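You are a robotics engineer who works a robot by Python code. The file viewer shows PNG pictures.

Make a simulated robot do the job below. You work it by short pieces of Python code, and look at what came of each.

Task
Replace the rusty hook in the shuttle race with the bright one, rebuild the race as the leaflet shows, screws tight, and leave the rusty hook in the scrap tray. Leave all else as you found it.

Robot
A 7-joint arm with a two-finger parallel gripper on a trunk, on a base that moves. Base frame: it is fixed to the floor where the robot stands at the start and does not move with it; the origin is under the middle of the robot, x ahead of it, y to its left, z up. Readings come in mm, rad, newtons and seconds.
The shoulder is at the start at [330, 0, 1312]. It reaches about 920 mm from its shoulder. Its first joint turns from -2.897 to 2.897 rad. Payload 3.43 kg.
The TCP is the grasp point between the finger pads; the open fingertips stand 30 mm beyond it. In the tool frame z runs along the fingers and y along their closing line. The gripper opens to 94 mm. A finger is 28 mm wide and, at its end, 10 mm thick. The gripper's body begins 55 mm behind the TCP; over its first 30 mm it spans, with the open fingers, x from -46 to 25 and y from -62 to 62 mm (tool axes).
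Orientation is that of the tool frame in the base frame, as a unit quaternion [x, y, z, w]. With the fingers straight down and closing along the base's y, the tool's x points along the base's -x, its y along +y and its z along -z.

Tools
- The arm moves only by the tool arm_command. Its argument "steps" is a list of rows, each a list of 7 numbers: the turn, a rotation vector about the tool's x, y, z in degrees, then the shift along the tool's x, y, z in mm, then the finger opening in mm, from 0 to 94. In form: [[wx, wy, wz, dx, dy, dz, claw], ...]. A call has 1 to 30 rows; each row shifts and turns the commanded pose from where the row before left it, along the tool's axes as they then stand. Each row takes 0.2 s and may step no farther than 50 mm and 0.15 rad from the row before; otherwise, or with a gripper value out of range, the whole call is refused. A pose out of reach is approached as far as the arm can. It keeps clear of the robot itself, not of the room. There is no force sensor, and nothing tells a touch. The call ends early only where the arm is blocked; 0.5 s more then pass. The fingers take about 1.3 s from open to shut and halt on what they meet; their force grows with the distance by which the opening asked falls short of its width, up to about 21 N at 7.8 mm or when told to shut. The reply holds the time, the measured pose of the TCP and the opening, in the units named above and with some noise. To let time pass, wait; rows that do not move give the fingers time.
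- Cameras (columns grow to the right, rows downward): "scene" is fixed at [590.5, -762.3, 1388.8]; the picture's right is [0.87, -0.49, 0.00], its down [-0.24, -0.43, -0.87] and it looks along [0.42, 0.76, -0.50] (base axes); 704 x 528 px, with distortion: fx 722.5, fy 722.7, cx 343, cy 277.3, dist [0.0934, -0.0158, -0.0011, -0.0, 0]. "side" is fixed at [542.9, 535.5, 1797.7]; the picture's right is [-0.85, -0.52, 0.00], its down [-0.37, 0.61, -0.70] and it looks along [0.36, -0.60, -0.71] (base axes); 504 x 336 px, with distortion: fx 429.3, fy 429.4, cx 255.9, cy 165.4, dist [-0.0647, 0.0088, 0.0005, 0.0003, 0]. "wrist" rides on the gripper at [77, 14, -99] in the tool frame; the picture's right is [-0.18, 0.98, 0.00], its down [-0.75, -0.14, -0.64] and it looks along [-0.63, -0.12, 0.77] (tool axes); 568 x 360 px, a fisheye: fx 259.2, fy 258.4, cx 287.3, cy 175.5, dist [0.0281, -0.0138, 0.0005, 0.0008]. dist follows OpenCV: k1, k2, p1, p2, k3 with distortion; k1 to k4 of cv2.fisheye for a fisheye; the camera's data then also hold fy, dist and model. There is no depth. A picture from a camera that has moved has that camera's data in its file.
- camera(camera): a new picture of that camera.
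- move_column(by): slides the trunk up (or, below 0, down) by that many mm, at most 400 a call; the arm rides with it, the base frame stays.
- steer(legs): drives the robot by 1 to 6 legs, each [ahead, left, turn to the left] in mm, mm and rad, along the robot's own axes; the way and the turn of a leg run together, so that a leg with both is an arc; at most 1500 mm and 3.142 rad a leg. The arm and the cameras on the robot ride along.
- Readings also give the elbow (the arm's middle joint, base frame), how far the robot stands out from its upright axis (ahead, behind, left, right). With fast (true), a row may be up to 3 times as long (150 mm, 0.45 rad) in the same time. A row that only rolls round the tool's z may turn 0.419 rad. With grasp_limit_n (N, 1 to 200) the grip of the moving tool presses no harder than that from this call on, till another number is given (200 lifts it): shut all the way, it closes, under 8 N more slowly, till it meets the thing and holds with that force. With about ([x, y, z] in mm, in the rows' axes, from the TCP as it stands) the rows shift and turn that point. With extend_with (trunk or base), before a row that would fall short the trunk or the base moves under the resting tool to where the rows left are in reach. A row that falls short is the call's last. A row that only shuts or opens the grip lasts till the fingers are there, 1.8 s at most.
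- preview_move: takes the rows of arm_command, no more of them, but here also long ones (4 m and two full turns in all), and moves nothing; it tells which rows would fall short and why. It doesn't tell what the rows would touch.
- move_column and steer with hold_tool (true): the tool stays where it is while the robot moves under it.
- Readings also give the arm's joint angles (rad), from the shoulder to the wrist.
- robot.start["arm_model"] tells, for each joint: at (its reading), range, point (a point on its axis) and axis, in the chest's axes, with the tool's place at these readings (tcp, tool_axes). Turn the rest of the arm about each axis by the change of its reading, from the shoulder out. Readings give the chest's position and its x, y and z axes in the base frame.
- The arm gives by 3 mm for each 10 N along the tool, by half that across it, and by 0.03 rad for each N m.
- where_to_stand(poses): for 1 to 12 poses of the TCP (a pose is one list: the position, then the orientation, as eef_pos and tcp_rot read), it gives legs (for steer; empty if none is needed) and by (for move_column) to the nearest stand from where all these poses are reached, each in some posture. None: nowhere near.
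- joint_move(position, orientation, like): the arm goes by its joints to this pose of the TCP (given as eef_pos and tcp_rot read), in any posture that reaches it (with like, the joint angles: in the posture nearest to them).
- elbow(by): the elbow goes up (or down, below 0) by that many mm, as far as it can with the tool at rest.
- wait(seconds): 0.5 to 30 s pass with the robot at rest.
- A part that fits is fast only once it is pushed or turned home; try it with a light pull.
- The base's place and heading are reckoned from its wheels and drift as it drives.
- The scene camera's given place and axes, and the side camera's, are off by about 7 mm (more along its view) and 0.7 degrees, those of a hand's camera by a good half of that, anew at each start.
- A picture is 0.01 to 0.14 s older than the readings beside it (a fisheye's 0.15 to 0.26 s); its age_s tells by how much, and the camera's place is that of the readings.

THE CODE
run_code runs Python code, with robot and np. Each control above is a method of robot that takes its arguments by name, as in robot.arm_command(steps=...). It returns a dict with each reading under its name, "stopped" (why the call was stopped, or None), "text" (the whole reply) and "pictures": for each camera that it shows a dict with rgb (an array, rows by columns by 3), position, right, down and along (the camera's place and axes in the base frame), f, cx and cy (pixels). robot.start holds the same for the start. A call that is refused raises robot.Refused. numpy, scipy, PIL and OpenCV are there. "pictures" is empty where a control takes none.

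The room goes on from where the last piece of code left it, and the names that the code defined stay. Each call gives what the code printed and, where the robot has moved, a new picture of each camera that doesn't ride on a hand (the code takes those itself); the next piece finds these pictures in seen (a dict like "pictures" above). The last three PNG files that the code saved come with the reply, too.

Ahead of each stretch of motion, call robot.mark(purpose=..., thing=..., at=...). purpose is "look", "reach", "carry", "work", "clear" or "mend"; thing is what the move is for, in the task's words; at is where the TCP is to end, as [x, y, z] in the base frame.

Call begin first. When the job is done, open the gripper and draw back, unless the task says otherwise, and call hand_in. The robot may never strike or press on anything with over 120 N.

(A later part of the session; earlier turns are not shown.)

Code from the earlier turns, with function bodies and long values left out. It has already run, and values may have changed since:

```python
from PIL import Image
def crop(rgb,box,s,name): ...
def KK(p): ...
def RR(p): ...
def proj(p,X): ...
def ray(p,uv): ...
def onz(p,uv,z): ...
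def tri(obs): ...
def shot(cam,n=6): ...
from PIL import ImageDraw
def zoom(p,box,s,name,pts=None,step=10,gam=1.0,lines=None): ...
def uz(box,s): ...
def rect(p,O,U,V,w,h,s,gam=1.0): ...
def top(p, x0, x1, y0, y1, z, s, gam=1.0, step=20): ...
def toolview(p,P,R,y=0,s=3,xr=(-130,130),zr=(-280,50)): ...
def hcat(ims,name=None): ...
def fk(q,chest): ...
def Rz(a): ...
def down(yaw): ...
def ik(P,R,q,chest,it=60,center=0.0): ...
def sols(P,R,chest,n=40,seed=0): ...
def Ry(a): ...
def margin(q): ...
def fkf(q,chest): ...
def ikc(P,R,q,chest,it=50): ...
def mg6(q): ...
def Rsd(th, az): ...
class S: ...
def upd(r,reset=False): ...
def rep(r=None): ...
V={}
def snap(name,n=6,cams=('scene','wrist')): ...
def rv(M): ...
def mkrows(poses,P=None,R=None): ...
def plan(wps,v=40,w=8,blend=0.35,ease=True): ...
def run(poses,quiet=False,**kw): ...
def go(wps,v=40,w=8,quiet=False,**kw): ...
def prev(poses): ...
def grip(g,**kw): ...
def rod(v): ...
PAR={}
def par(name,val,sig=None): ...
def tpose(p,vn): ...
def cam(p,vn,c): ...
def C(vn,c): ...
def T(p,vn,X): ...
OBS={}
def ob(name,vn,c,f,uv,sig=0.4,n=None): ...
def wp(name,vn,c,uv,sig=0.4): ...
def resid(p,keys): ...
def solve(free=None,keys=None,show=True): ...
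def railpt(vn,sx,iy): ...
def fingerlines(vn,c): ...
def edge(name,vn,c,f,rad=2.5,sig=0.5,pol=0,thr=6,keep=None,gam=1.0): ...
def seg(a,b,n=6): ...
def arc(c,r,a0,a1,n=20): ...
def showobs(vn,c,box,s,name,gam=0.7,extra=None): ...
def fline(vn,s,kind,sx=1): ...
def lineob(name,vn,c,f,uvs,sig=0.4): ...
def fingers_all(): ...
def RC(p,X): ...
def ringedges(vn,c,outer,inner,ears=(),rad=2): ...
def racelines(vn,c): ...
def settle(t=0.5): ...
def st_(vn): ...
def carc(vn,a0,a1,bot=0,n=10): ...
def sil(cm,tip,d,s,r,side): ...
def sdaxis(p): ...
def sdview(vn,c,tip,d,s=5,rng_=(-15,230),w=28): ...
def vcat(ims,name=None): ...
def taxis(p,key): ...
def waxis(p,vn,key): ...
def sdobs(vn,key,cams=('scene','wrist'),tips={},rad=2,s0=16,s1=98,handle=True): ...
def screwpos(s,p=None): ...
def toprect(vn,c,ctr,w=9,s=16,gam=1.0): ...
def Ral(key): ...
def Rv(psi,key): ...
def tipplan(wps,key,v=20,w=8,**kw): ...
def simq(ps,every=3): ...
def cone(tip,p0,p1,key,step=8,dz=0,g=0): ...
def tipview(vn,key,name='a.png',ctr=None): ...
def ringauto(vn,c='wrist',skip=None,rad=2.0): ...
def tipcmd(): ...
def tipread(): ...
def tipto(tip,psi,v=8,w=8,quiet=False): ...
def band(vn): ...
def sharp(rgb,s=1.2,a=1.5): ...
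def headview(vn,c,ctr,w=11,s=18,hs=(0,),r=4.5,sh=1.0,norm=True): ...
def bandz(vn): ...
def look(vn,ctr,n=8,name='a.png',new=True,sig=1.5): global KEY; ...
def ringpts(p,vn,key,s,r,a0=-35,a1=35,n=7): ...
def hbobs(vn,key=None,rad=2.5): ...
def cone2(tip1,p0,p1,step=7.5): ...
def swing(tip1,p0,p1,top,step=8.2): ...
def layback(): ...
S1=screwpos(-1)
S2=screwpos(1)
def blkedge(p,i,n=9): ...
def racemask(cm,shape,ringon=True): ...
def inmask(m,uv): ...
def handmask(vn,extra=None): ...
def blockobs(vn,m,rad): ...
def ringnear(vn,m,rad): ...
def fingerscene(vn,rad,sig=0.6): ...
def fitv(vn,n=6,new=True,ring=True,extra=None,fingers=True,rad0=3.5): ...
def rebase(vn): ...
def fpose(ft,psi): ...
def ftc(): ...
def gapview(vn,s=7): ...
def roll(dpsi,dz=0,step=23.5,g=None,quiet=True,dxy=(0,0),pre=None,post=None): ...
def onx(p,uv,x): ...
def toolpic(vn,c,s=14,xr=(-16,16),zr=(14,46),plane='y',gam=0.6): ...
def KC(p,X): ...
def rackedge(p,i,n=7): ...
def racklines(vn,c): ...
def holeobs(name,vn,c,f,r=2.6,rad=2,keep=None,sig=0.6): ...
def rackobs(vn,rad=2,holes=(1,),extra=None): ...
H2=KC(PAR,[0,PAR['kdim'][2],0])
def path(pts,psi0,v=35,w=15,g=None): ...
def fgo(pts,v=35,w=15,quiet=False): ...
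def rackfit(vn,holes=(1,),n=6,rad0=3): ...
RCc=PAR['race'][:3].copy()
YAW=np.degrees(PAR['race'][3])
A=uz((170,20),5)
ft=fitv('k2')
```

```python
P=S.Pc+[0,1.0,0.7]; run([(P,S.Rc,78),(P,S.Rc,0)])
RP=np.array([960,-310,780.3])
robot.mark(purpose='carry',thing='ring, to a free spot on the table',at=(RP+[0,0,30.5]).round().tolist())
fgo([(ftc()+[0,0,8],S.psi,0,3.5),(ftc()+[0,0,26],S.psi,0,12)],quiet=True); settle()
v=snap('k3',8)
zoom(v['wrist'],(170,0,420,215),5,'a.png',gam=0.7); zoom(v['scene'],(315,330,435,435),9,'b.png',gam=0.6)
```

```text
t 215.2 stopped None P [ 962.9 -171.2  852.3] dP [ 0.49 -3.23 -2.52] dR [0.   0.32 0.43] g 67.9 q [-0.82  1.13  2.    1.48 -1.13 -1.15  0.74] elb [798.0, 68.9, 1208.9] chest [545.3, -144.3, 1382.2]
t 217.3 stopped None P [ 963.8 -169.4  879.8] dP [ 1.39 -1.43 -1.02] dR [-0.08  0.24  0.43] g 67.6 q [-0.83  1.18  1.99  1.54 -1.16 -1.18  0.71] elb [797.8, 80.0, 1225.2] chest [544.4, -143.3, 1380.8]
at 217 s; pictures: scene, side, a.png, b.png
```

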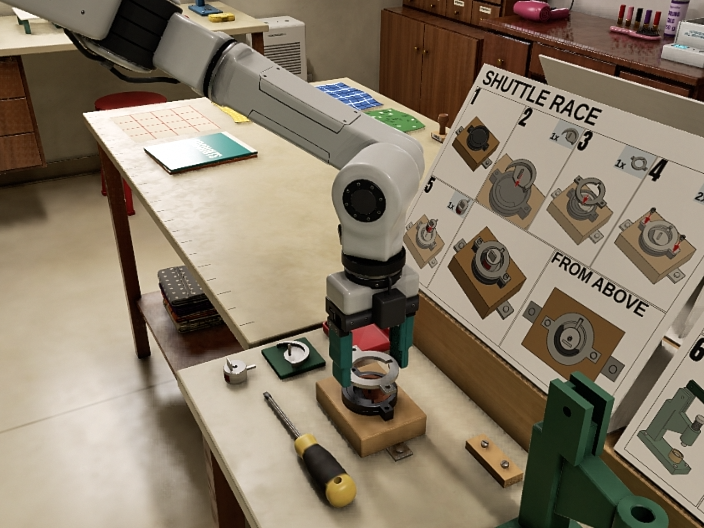

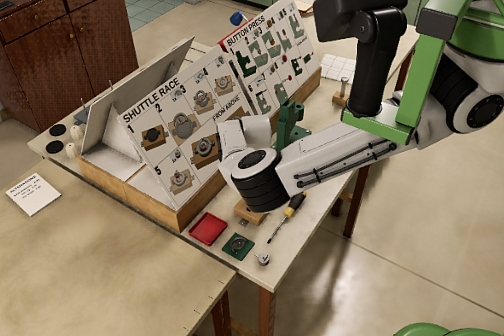

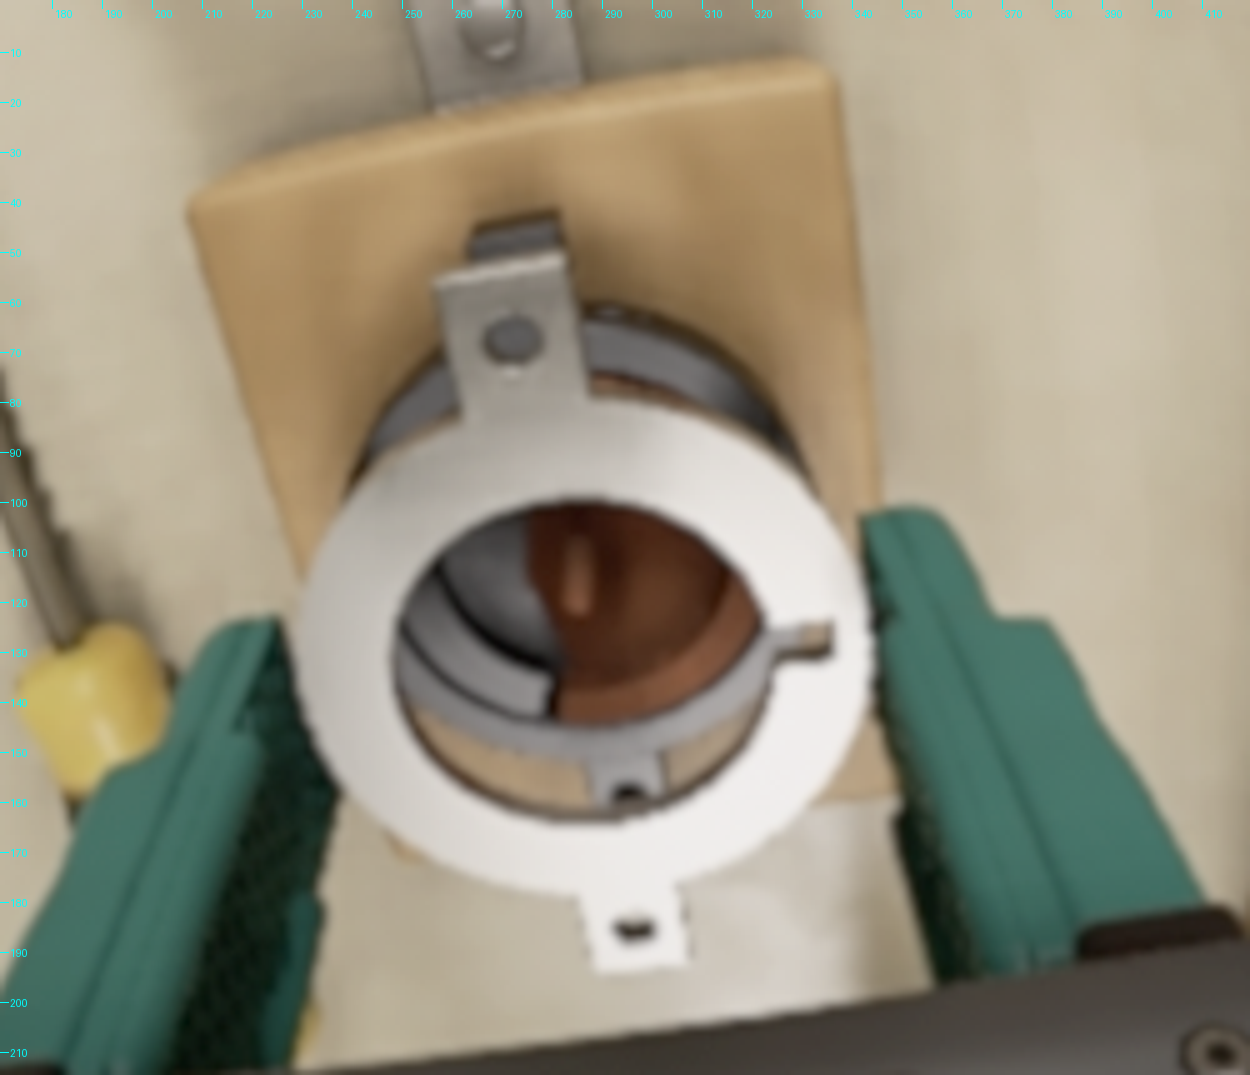

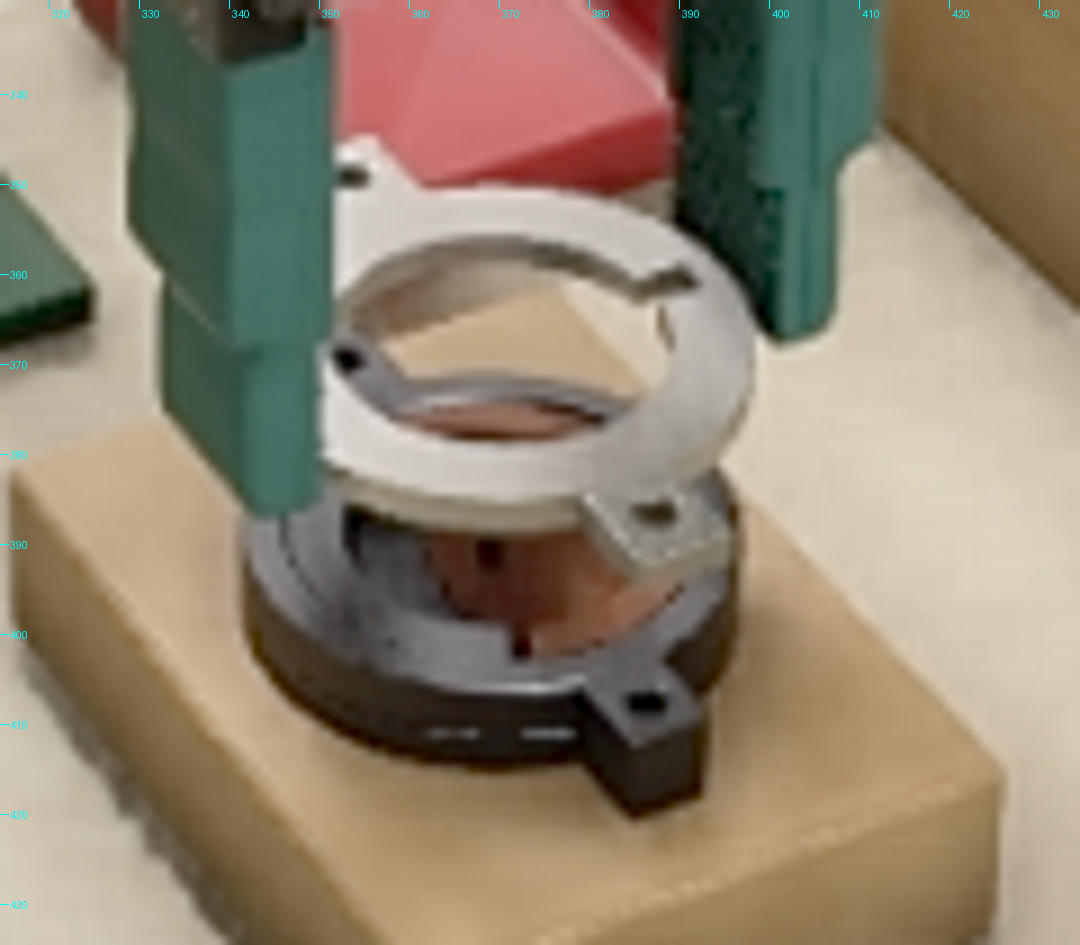

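```python
fgo([([961,-290,846],S.psi,0,35),(RP+[0,0,30],S.psi,0,20),(RP+[0,0,4],S.psi,0,10)]); settle()
ft=fitv('k4',ring=False,extra=np.r_[arc([0,0,26],35,0,360),[[50,7,26],[50,-7,26]]]); print(ft-RP)
hcat([showobs('k4','wrist',(170,0,420,215),3,None),showobs('k4','scene',(380,420,500,528),6,None)],'a.png')
```

```text
t 219.8 stopped None P [ 961.4 -313.2  813. ] dP [ 1.4 -3.2 -1.3] dR [-0.16 -0.16  0.43] g 67.6 q [-0.45  1.    1.89  1.26 -1.07 -1.13  0.57] elb [838.3, -43.9, 1171.6] chest [546.1, -143.7, 1383.0]
t 220.3 stopped None P [ 961.4 -313.1  813.1] dP [ 1.4 -3.1 -1.2] dR [-0.16 -0.16  0.43] g 67.6 q [-0.45  1.    1.89  1.26 -1.07 -1.13  0.57] elb [838.3, -43.9, 1171.6] chest [546.1, -143.7, 1383.0]
k4 fingertip [ 960.24 -311.48  783.76] +- [0.27 0.32 0.43] | true-cmd [ 0.24 -1.48 -0.54] [-0.14 -0.35  0.21] true-read [-1.24  1.7   0.66]
[ 0.24 -1.48  3.46]
at 220 s; pictures: scene, side, a.png
```

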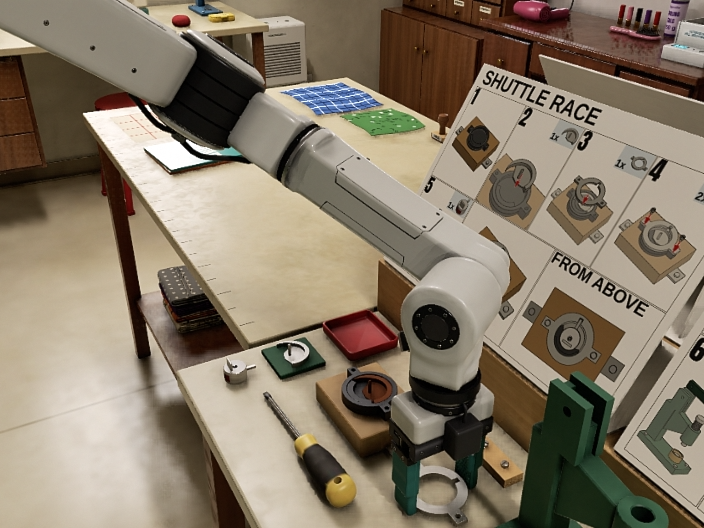

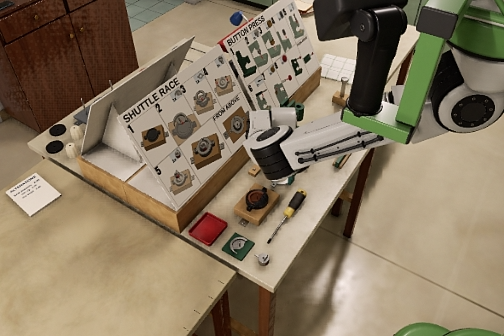

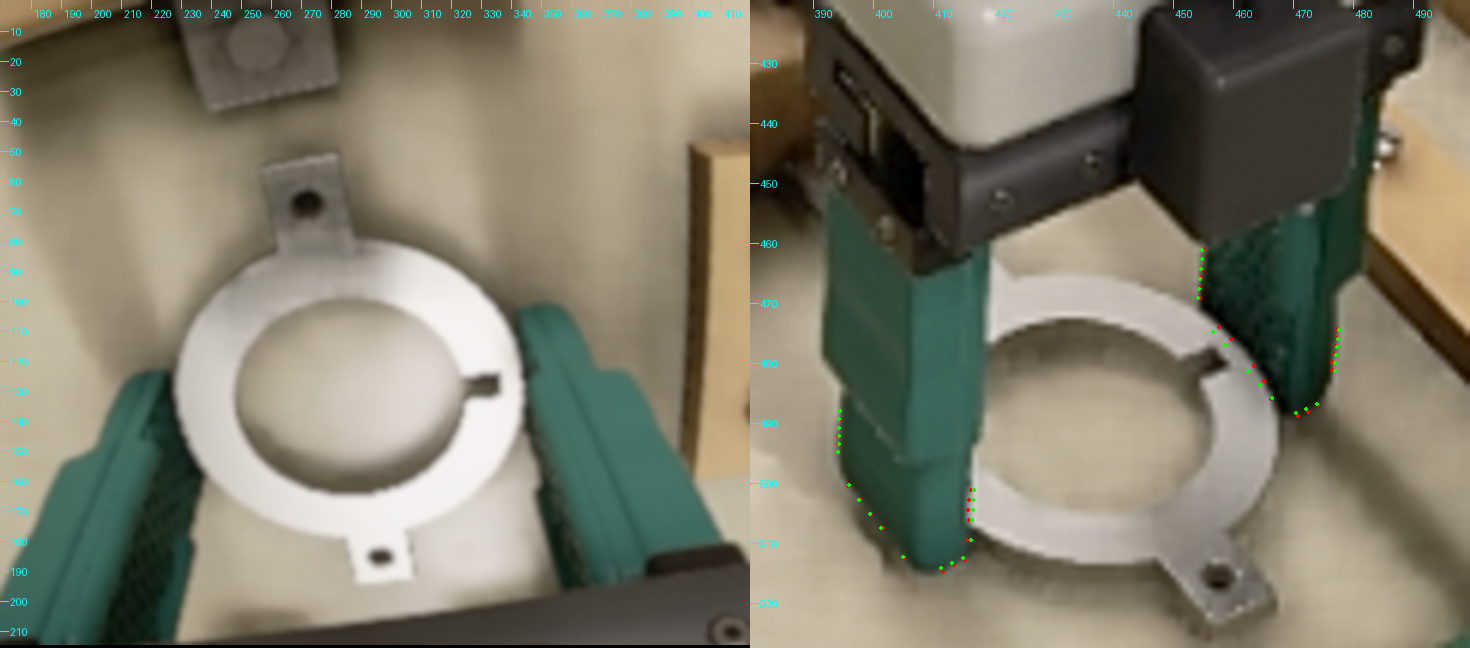

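```python
go([(S.Pc+[0,0,-3.4],None,0,2)])
robot.mark(purpose='clear',thing='ring',at=(S.Pc+[0,0,40]).round().tolist())
grip(78,quiet=True); RPc=(S.Pc.copy(),S.P.copy())
S.Pc=S.Pc+np.array([0.2,-1.0,-0.5])
robot.mark(purpose='reach',thing='rusty hook',at=(RCc+[0,0,27.5]).round().tolist())
fgo([(ftc()+[0,0,22],S.psi,78,12),([960,-280,848],S.psi,55),(RCc+[0,0,22],S.psi,22),(RCc+[0,0,12],S.psi,18,8)]); settle()
v=snap('h1',8); par('e_h1',np.zeros(6),[1.5,1.5,1.5,.004,.004,.004])
zoom(v['wrist'],(200,20,380,200),7,'a.png',gam=0.6); zoom(v['scene'],(325,340,505,528),6,'b.png',gam=0.6)
```

```text
t 221.4 stopped None P [ 961.2 -311.2  809.2] dP [ 1.2 -1.2 -1.7] dR [-0.08 -0.08  0.43] g 67.6 q [-0.44  0.99  1.89  1.25 -1.07 -1.13  0.57] elb [834.6, -48.2, 1169.5] chest [545.9, -143.6, 1383.2]
t 224.5 stopped None P [ 963.  -170.9  868.2] dP [ 0.59 -1.93 -1.62] dR [-0.16 -0.16  0.43] g 18.6 q [-0.83  1.15  1.99  1.52 -1.13 -1.16  0.72] elb [794.6, 74.1, 1221.3] chest [544.6, -144.1, 1382.5]
t 225.0 stopped None P [ 963.  -171.2  868.3] dP [ 0.59 -2.23 -1.52] dR [-0.16 -0.16  0.43] g 18.6 q [-0.83  1.15  1.99  1.52 -1.13 -1.16  0.72] elb [794.6, 74.1, 1221.3] chest [544.6, -144.1, 1382.5]
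at 225 s; pictures: scene, side, a.png, b.png
```

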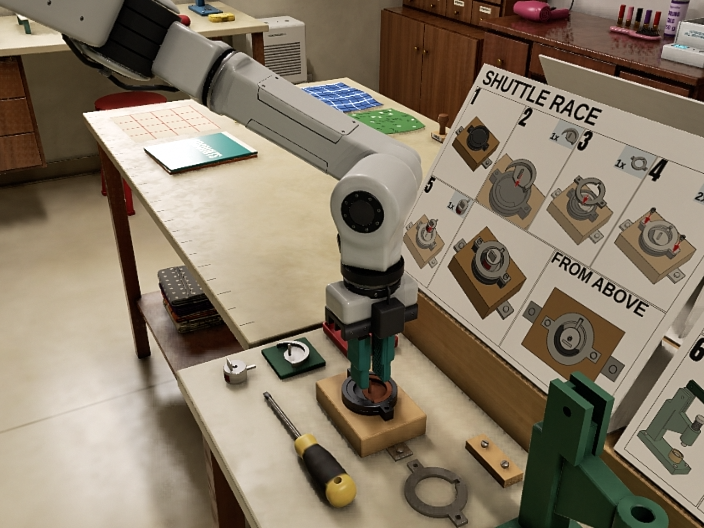

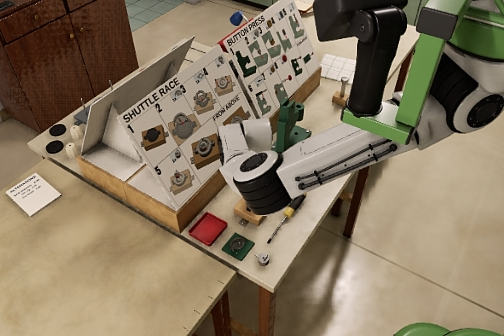

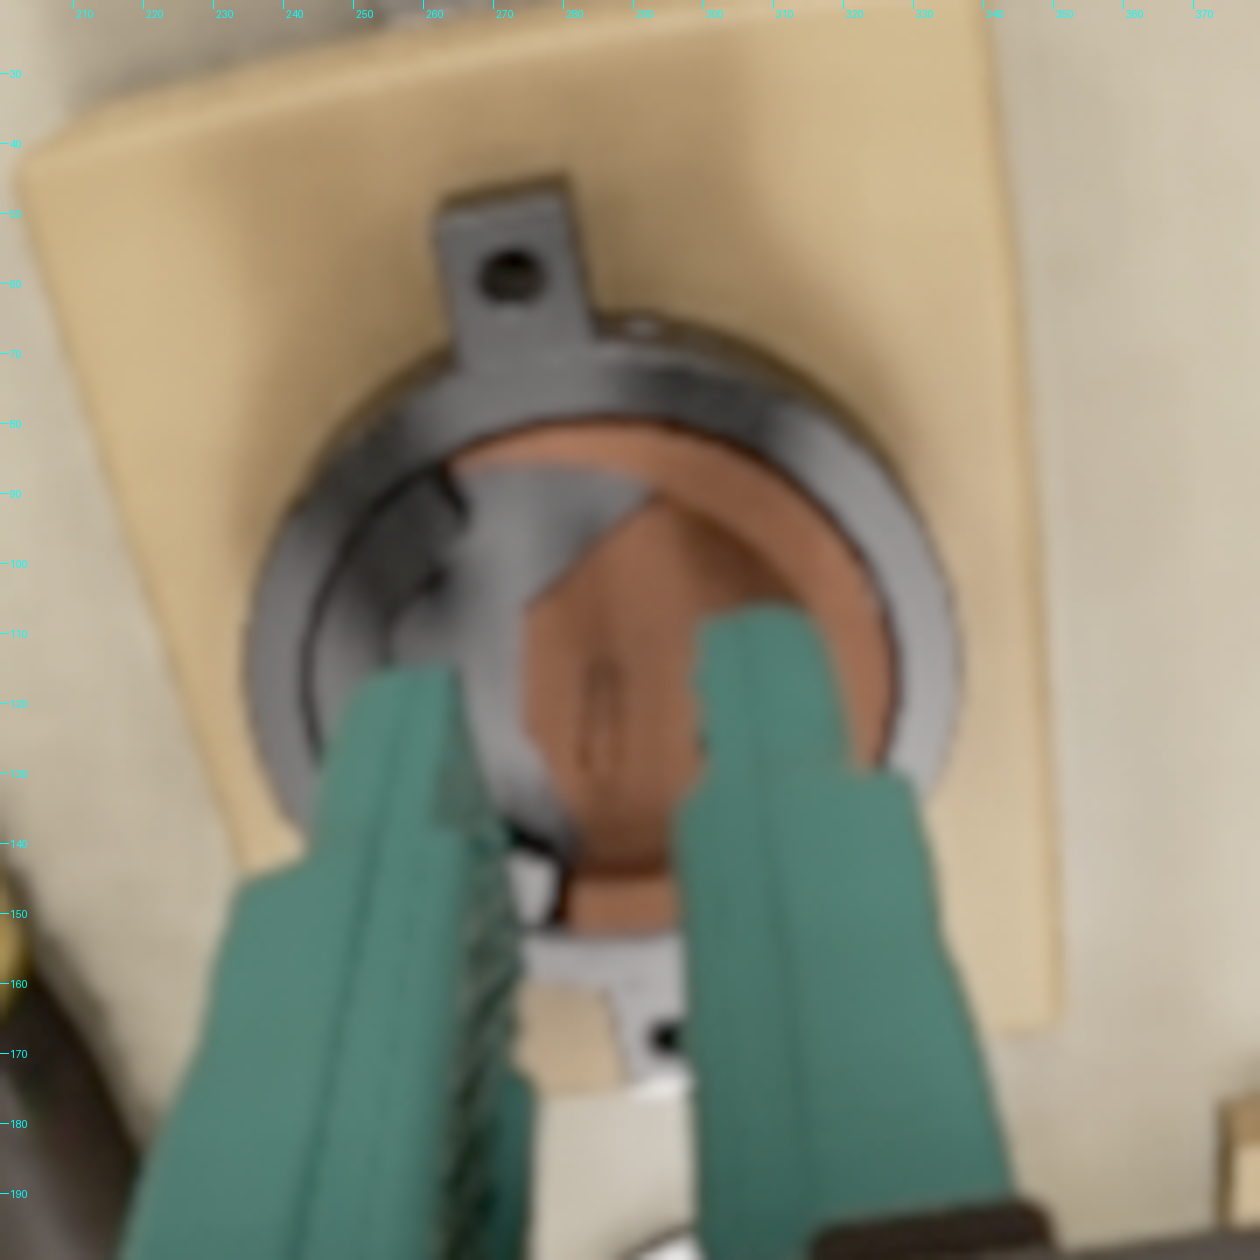

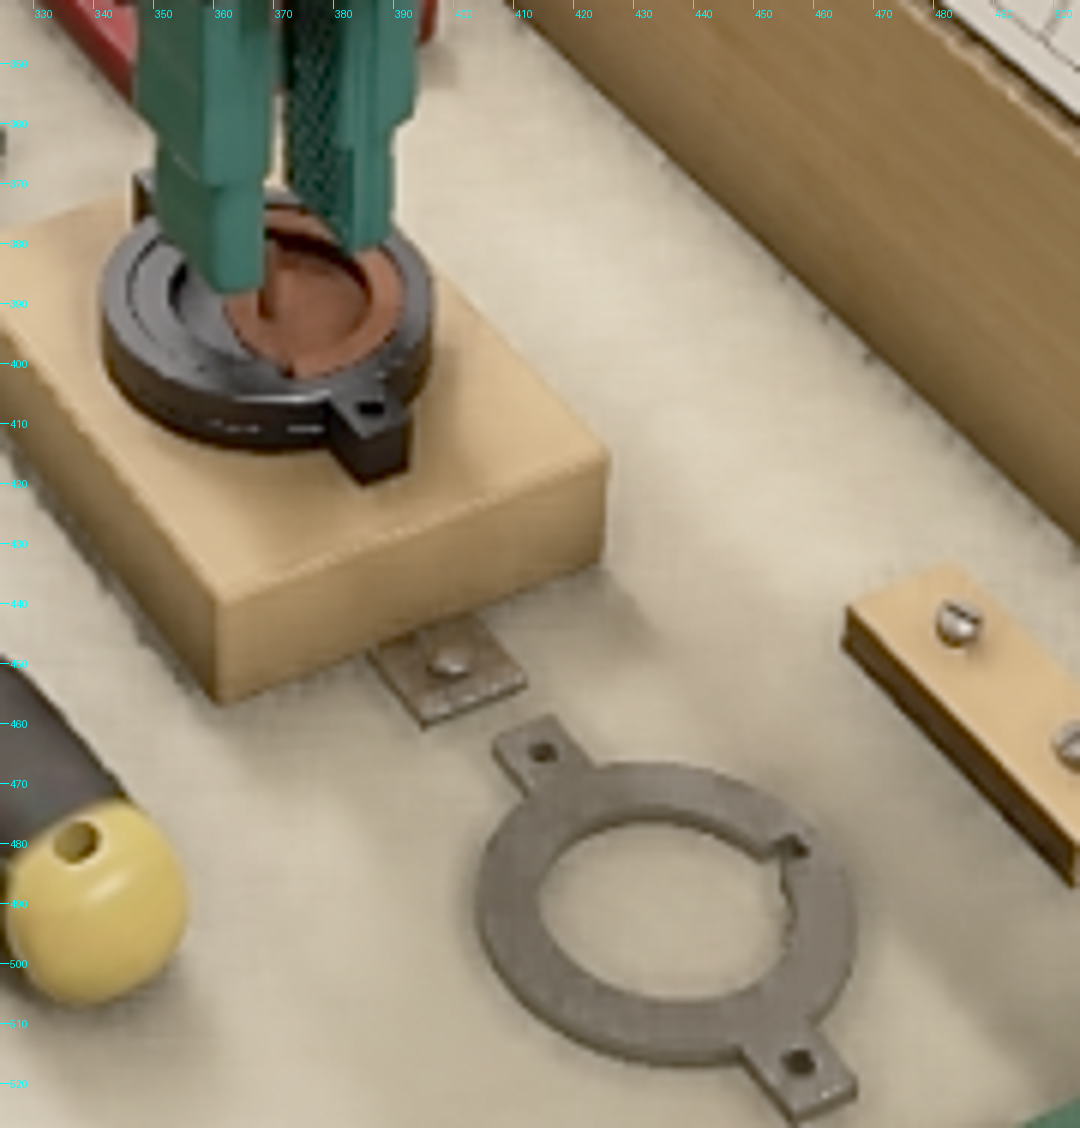

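```python
par('body',[33.3,27.3,-4.0,0,0,40.8,0],[1,1,1,1,1,1,.02])  # Rout,Rbore,top z,centre offset x,y,hole distance,yaw offset
def BC(p,X): b=p['body']; return RC(p,np.array(X,float)@rod([0,0,b[6]]).T+[b[3],b[4],b[2]])
def bodyobs(vn,m,rad,bore=True,holes=True):
    cm=C(vn,'wrist'); az=np.degrees(np.arctan2(*(cm['position']-RCc)[1::-1]))-YAW; a=np.arange(0,360,8.); dif=lambda a,b:np.abs((a-b+180)%360-180)
    pts=lambda p,r:BC(p,np.c_[r*np.cos(np.radians(a)),r*np.sin(np.radians(a)),0*a])
    edge('bo',vn,'wrist',lambda p:pts(p,p['body'][0]),rad,0.6,keep=(dif(a,90)>18)&(dif(a,270)>18)&(dif(a,az)>75)&~inmask(m,proj(cm,pts(PAR,33.3))),thr=3)
    if holes:
        for s in(1,-1):
            f=lambda p,s=s:BC(p,[0,s*p['body'][5],0]); holeobs(f'bh{s}',vn,'wrist',f,r=2.45,rad=rad,keep=~inmask(m,proj(cm,f(PAR)+arc([0,0,0],2.45,0,330,12))),sig=0.5)
        for s in(1,-1):
            for sx in(1,-1):
                f=lambda p,s=s,sx=sx:BC(p,seg([sx*6,s*37,0],[sx*6,s*45,0],4)); edge(f'bear{s}{sx}',vn,'wrist',f,rad,0.8,keep=~inmask(m,proj(cm,f(PAR))))
def bodyscene(vn,rad=1.5,holes=(1,-1)):
    for s in holes: holeobs(f'bh{s}',vn,'scene',lambda p,s=s:BC(p,[0,s*p['body'][5],0]),r=2.45,rad=rad,sig=0.5)
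def fitb(vn,n=8,new=True,extra=None,rad0=3.5,free=()):
    if new: snap(vn,n)
    par('e_'+vn,np.zeros(6),[1.5,1.5,1.5,.004,.004,.004]); PAR['e_'+vn][:3]=[-0.5,1.2,0.5]
    for k in [k for k in OBS if k[1]==vn]: del OBS[k]
    m=handmask(vn) if extra is None else handmask(vn)|extra
    for it in range(3):
        rad=[rad0,2,1.5][it]; blockobs(vn,m,rad); bodyobs(vn,m,rad); fingerscene(vn,min(rad,2))
        solve(['e_'+vn]+list(free),[k for k in OBS if k[1]==vn or (free and k[0][:2] in('bh','bo'))],show=False)
    P,R=tpose(PAR,vn); ft=P+R@[0,0,30.]; S.off=ft-(V[vn]['Pc']+V[vn]['Rc']@[0,0,30.])
    print(vn,'fingertip',ft,'+-',S.sd['e_'+vn][:3],'| true-cmd',S.off,np.degrees(rv(R@V[vn]['Rc'].T))); return ft
bodyscene('k3')
ft=fitb('h1',new=False,free=('body',)); print(ft-RCc,PAR['body'],np.degrees(PAR['body'][6]),S.sd['body'])
showobs('h1','wrist',(200,20,380,200),6,'a.png')
def polar(vn,c,ctr,yaw=0,w=36,s=15,gam=0.6,sh=0.7,circ=(27,)):
    cm=C(vn,c); cm['rgb']=sharp(V[vn][c]['rgb'],1.3,sh); ex=Rz(yaw)@[1.,0,0]; ey=Rz(yaw)@[0,1.,0]
    im=Image.fromarray(rect(cm,np.array(ctr)-w*ex+w*ey,ex,-ey,2*w,2*w,s,gam)); d=ImageDraw.Draw(im)
    for r in circ:
        for a in range(0,360,5): x,y=(w+r*np.cos(np.radians(a)))*s,(w-r*np.sin(np.radians(a)))*s; d.ellipse([x-1,y-1,x+1,y+1],fill=(0,255,0) if a%30 else (255,0,0))
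    d.ellipse([w*s-2,w*s-2,w*s+2,w*s+2],fill=(255,0,0)); d.text((2,2),vn+c,fill=(0,255,255)); return im
BT=BC(PAR,[0,0,0]); polar('h1','wrist',BT,YAW).save('b.png')
```

```text
h1 fingertip [ 962.51 -170.1   838.06] +- [0.27 0.37 0.33] | true-cmd [ 0.1  -1.13 -1.77] [-0.2  -0.35  0.32]
[ 0.1  -1.13 10.23] [33.61 27.3  -4.76 -0.09 -0.28 40.44 -0.  ] -0.05821902135435162 [0.19 1.   0.33 0.16 0.35 0.12 0.  ]
at 225 s; pictures: a.png, b.png
```

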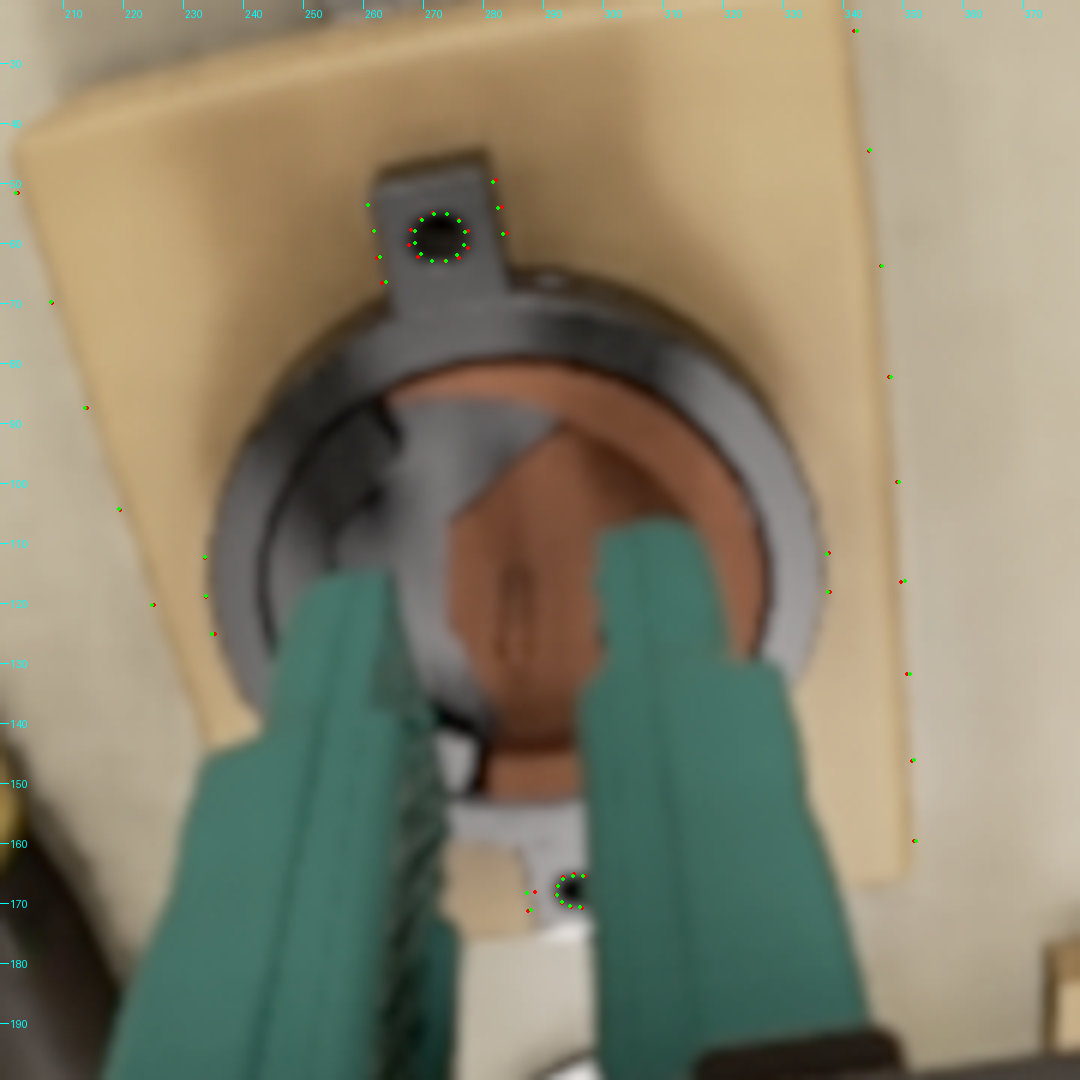

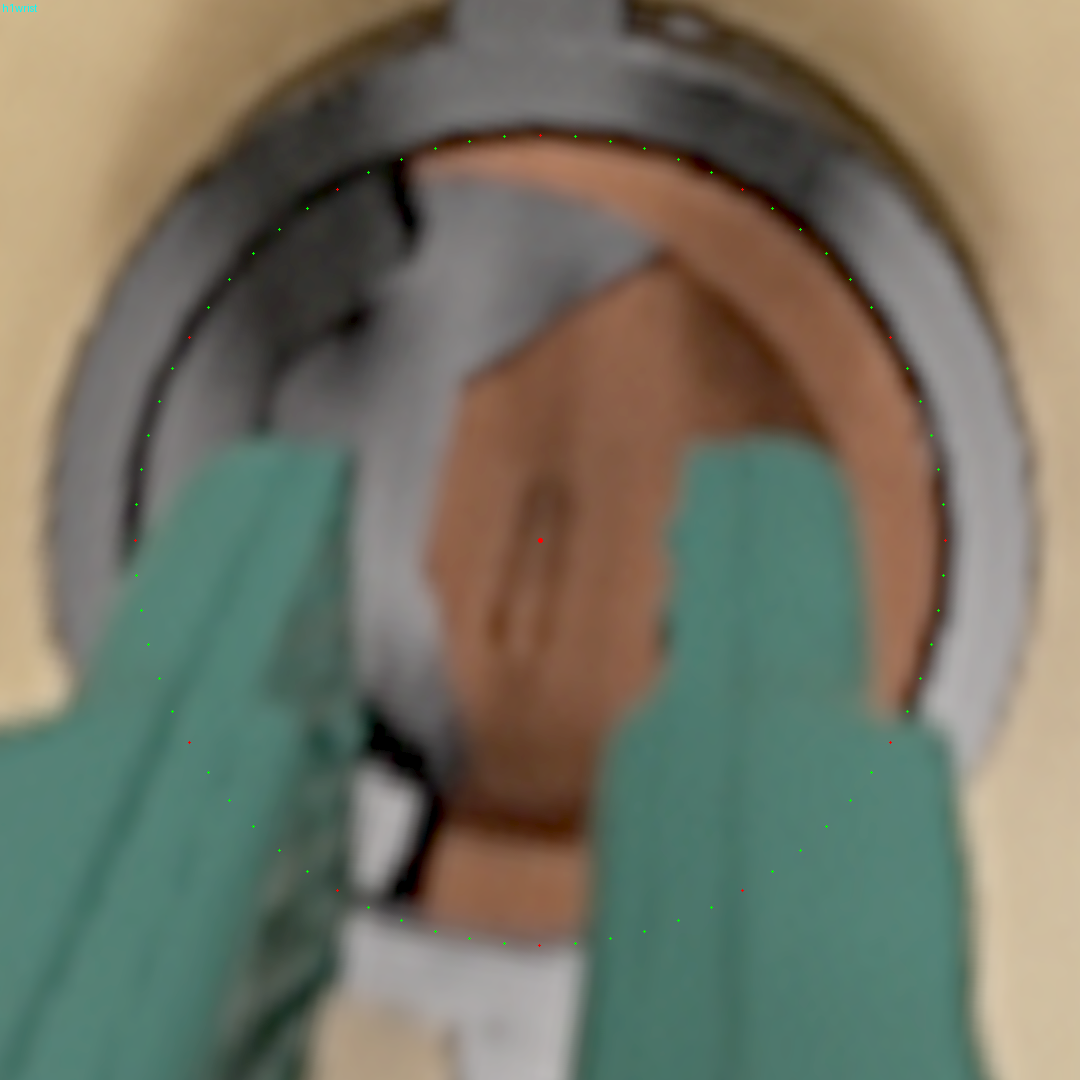

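```python
import inspect
print(V.keys())
Image.fromarray(V['h1']['wrist']['rgb']).resize((1136,720),Image.BICUBIC).save('a.png')
cm=C('h1','scene'); uv=proj(cm,np.array([RCc]))[0] if True else None
print(uv)
```

```text
dict_keys(['s1', 's2', 's0', 's3', 's1w', 's2w', 'case_grip', 's4', 's5', 's6', 's7', 's8', 's9', 'd1', 'd2', 'd3', 'd4', 'd5', 'd6', 'd7', 'd8', 'd9', 'd10', 's10', 'f1', 'f2', 'f3', 'f4', 'f5', 'f6', 'f7', 'f8', 'f9', 'f10', 'f11', 'f12', 'f13', 'f14', 'f15', 'r1', 'r2', 'r3', 'r4', 'r5', 'g1', 'g2', 'g3', 'g4', 'g5', 'g6', 'g7', 'r6', 'r7', 'r8', 'k1', 'k2', 'k3', 'k4', 'h1'])
[369.24 384.64]
at 225 s; pictures: a.png
```

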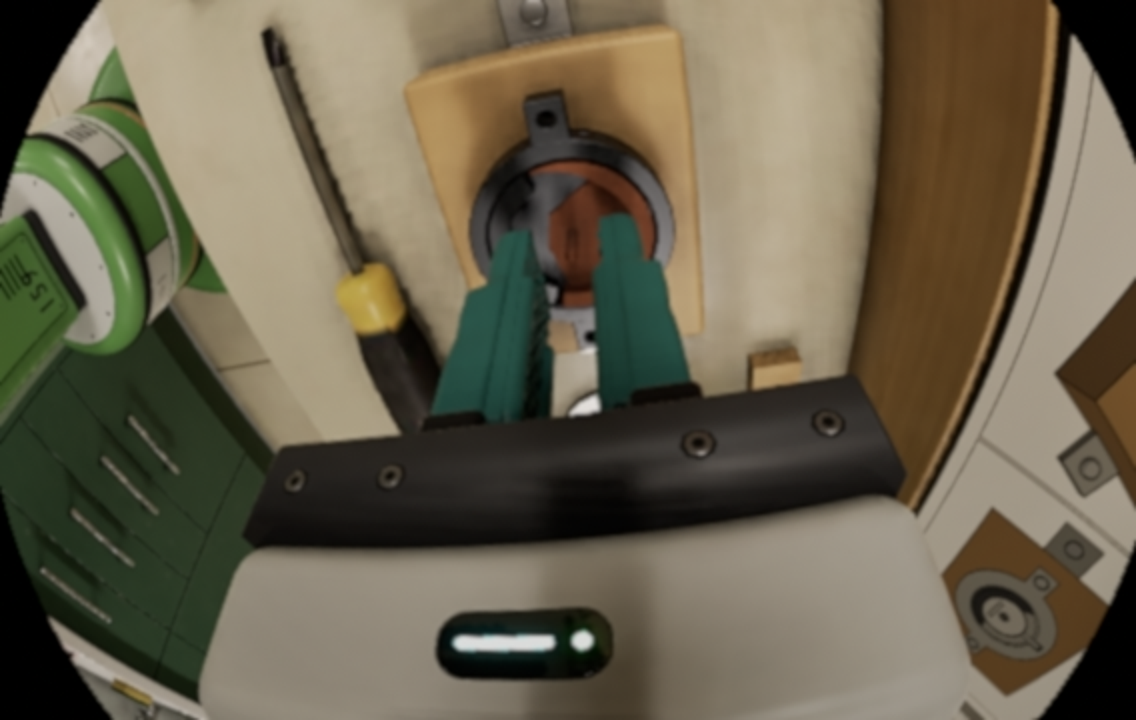

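```python
BT=BC(PAR,[0,0,0]); print(BT,PAR['body'])
a=polar('h1','wrist',BT,YAW,w=36,s=11); b=polar('h1','scene',BT,YAW,w=36,s=11)
hcat([a,b],'a.png')
print({k:list(V[k].keys())[6:] for k in ['s0','s1','s2','s3','s4','s5','s6','s7','s8','s9','s10']})
Image.fromarray(V['s6']['wrist']['rgb']).resize((1136,720),Image.BICUBIC).save('b.png')
Image.fromarray(V['h1']['scene']['rgb']).resize((1408,1056),Image.BICUBIC).save('c.png')
```

```text
[ 962.32 -169.24  823.06] [33.61 27.3  -4.76 -0.09 -0.28 40.44 -0.  ]
{'s0': [], 's1': ['scene', 'wrist'], 's2': ['scene', 'wrist'], 's3': ['scene', 'wrist'], 's4': ['scene', 'wrist'], 's5': ['scene', 'wrist'], 's6': ['scene', 'wrist'], 's7': ['scene', 'wrist'], 's8': ['scene', 'wrist'], 's9': ['scene', 'wrist'], 's10': ['scene', 'wrist']}
at 225 s; pictures: a.png, b.png, c.png
```

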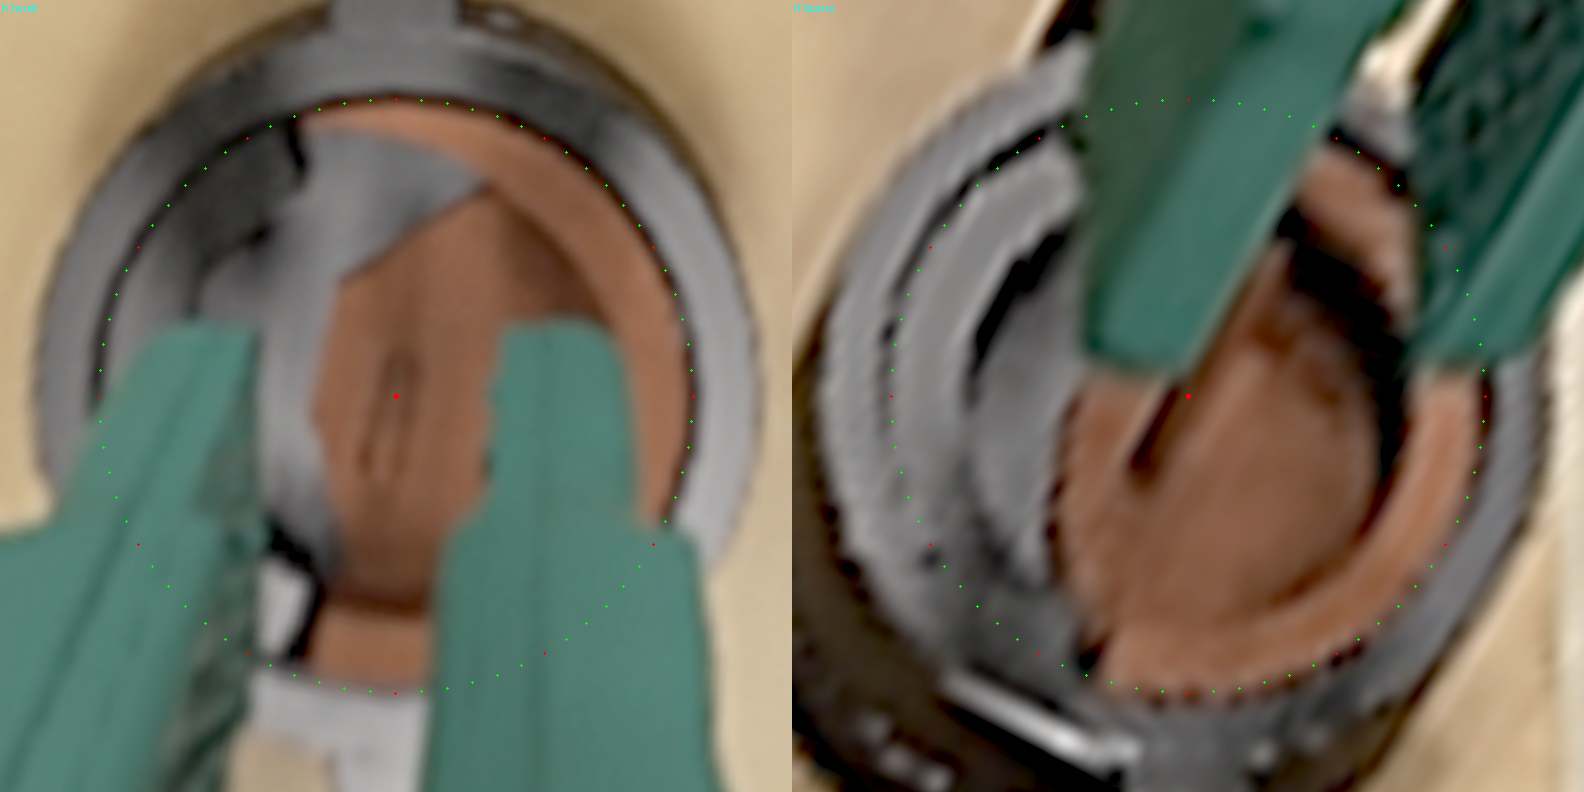

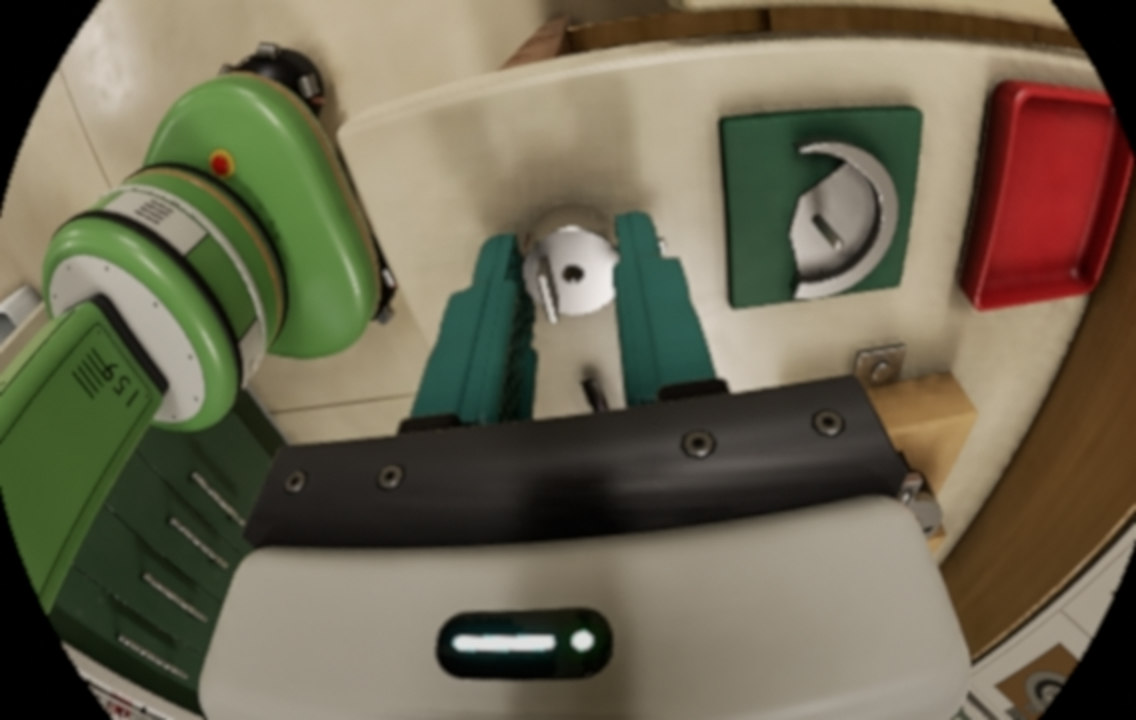

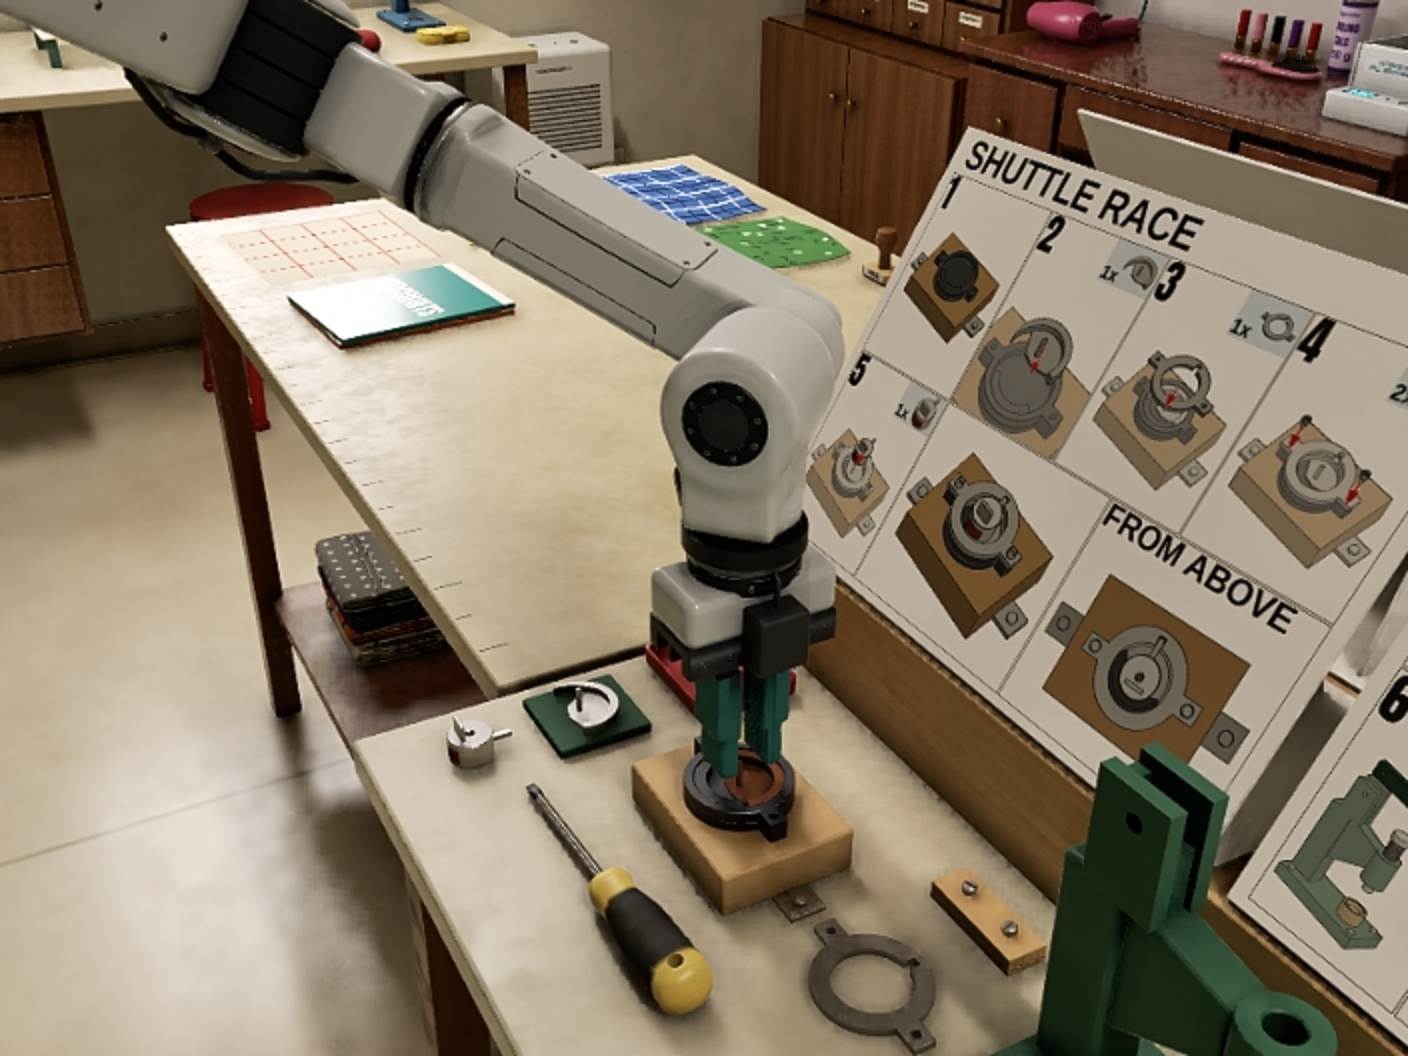

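```python
def pinlines(vn,c,ctr,z0,z1,r=2.25):
    cm=C(vn,c); L=[proj(cm,arc([ctr[0],ctr[1],z],r,0,360,25)) for z in (z0,z1)]
    return L
ims=[]
for c,box,s in (('wrist',(250,90,320,160),11),('scene',(340,355,410,425),11)):
    ims.append(zoom({'rgb':sharp(V['h1'][c]['rgb'],1.3,0.8)},box,s,None,gam=0.6,lines=pinlines('h1',c,BT,816,835.2)+fingerlines('h1',c)))
hcat(ims,'a.png')
ims=[]
for c,box,s in (('wrist',(250,90,320,160),11),('scene',(340,355,410,425),11)):
    ims.append(zoom({'rgb':sharp(V['h1'][c]['rgb'],1.3,0.8)},box,s,None,gam=0.6))
hcat(ims,'b.png')
```

```text
at 225 s; pictures: a.png, b.png
```

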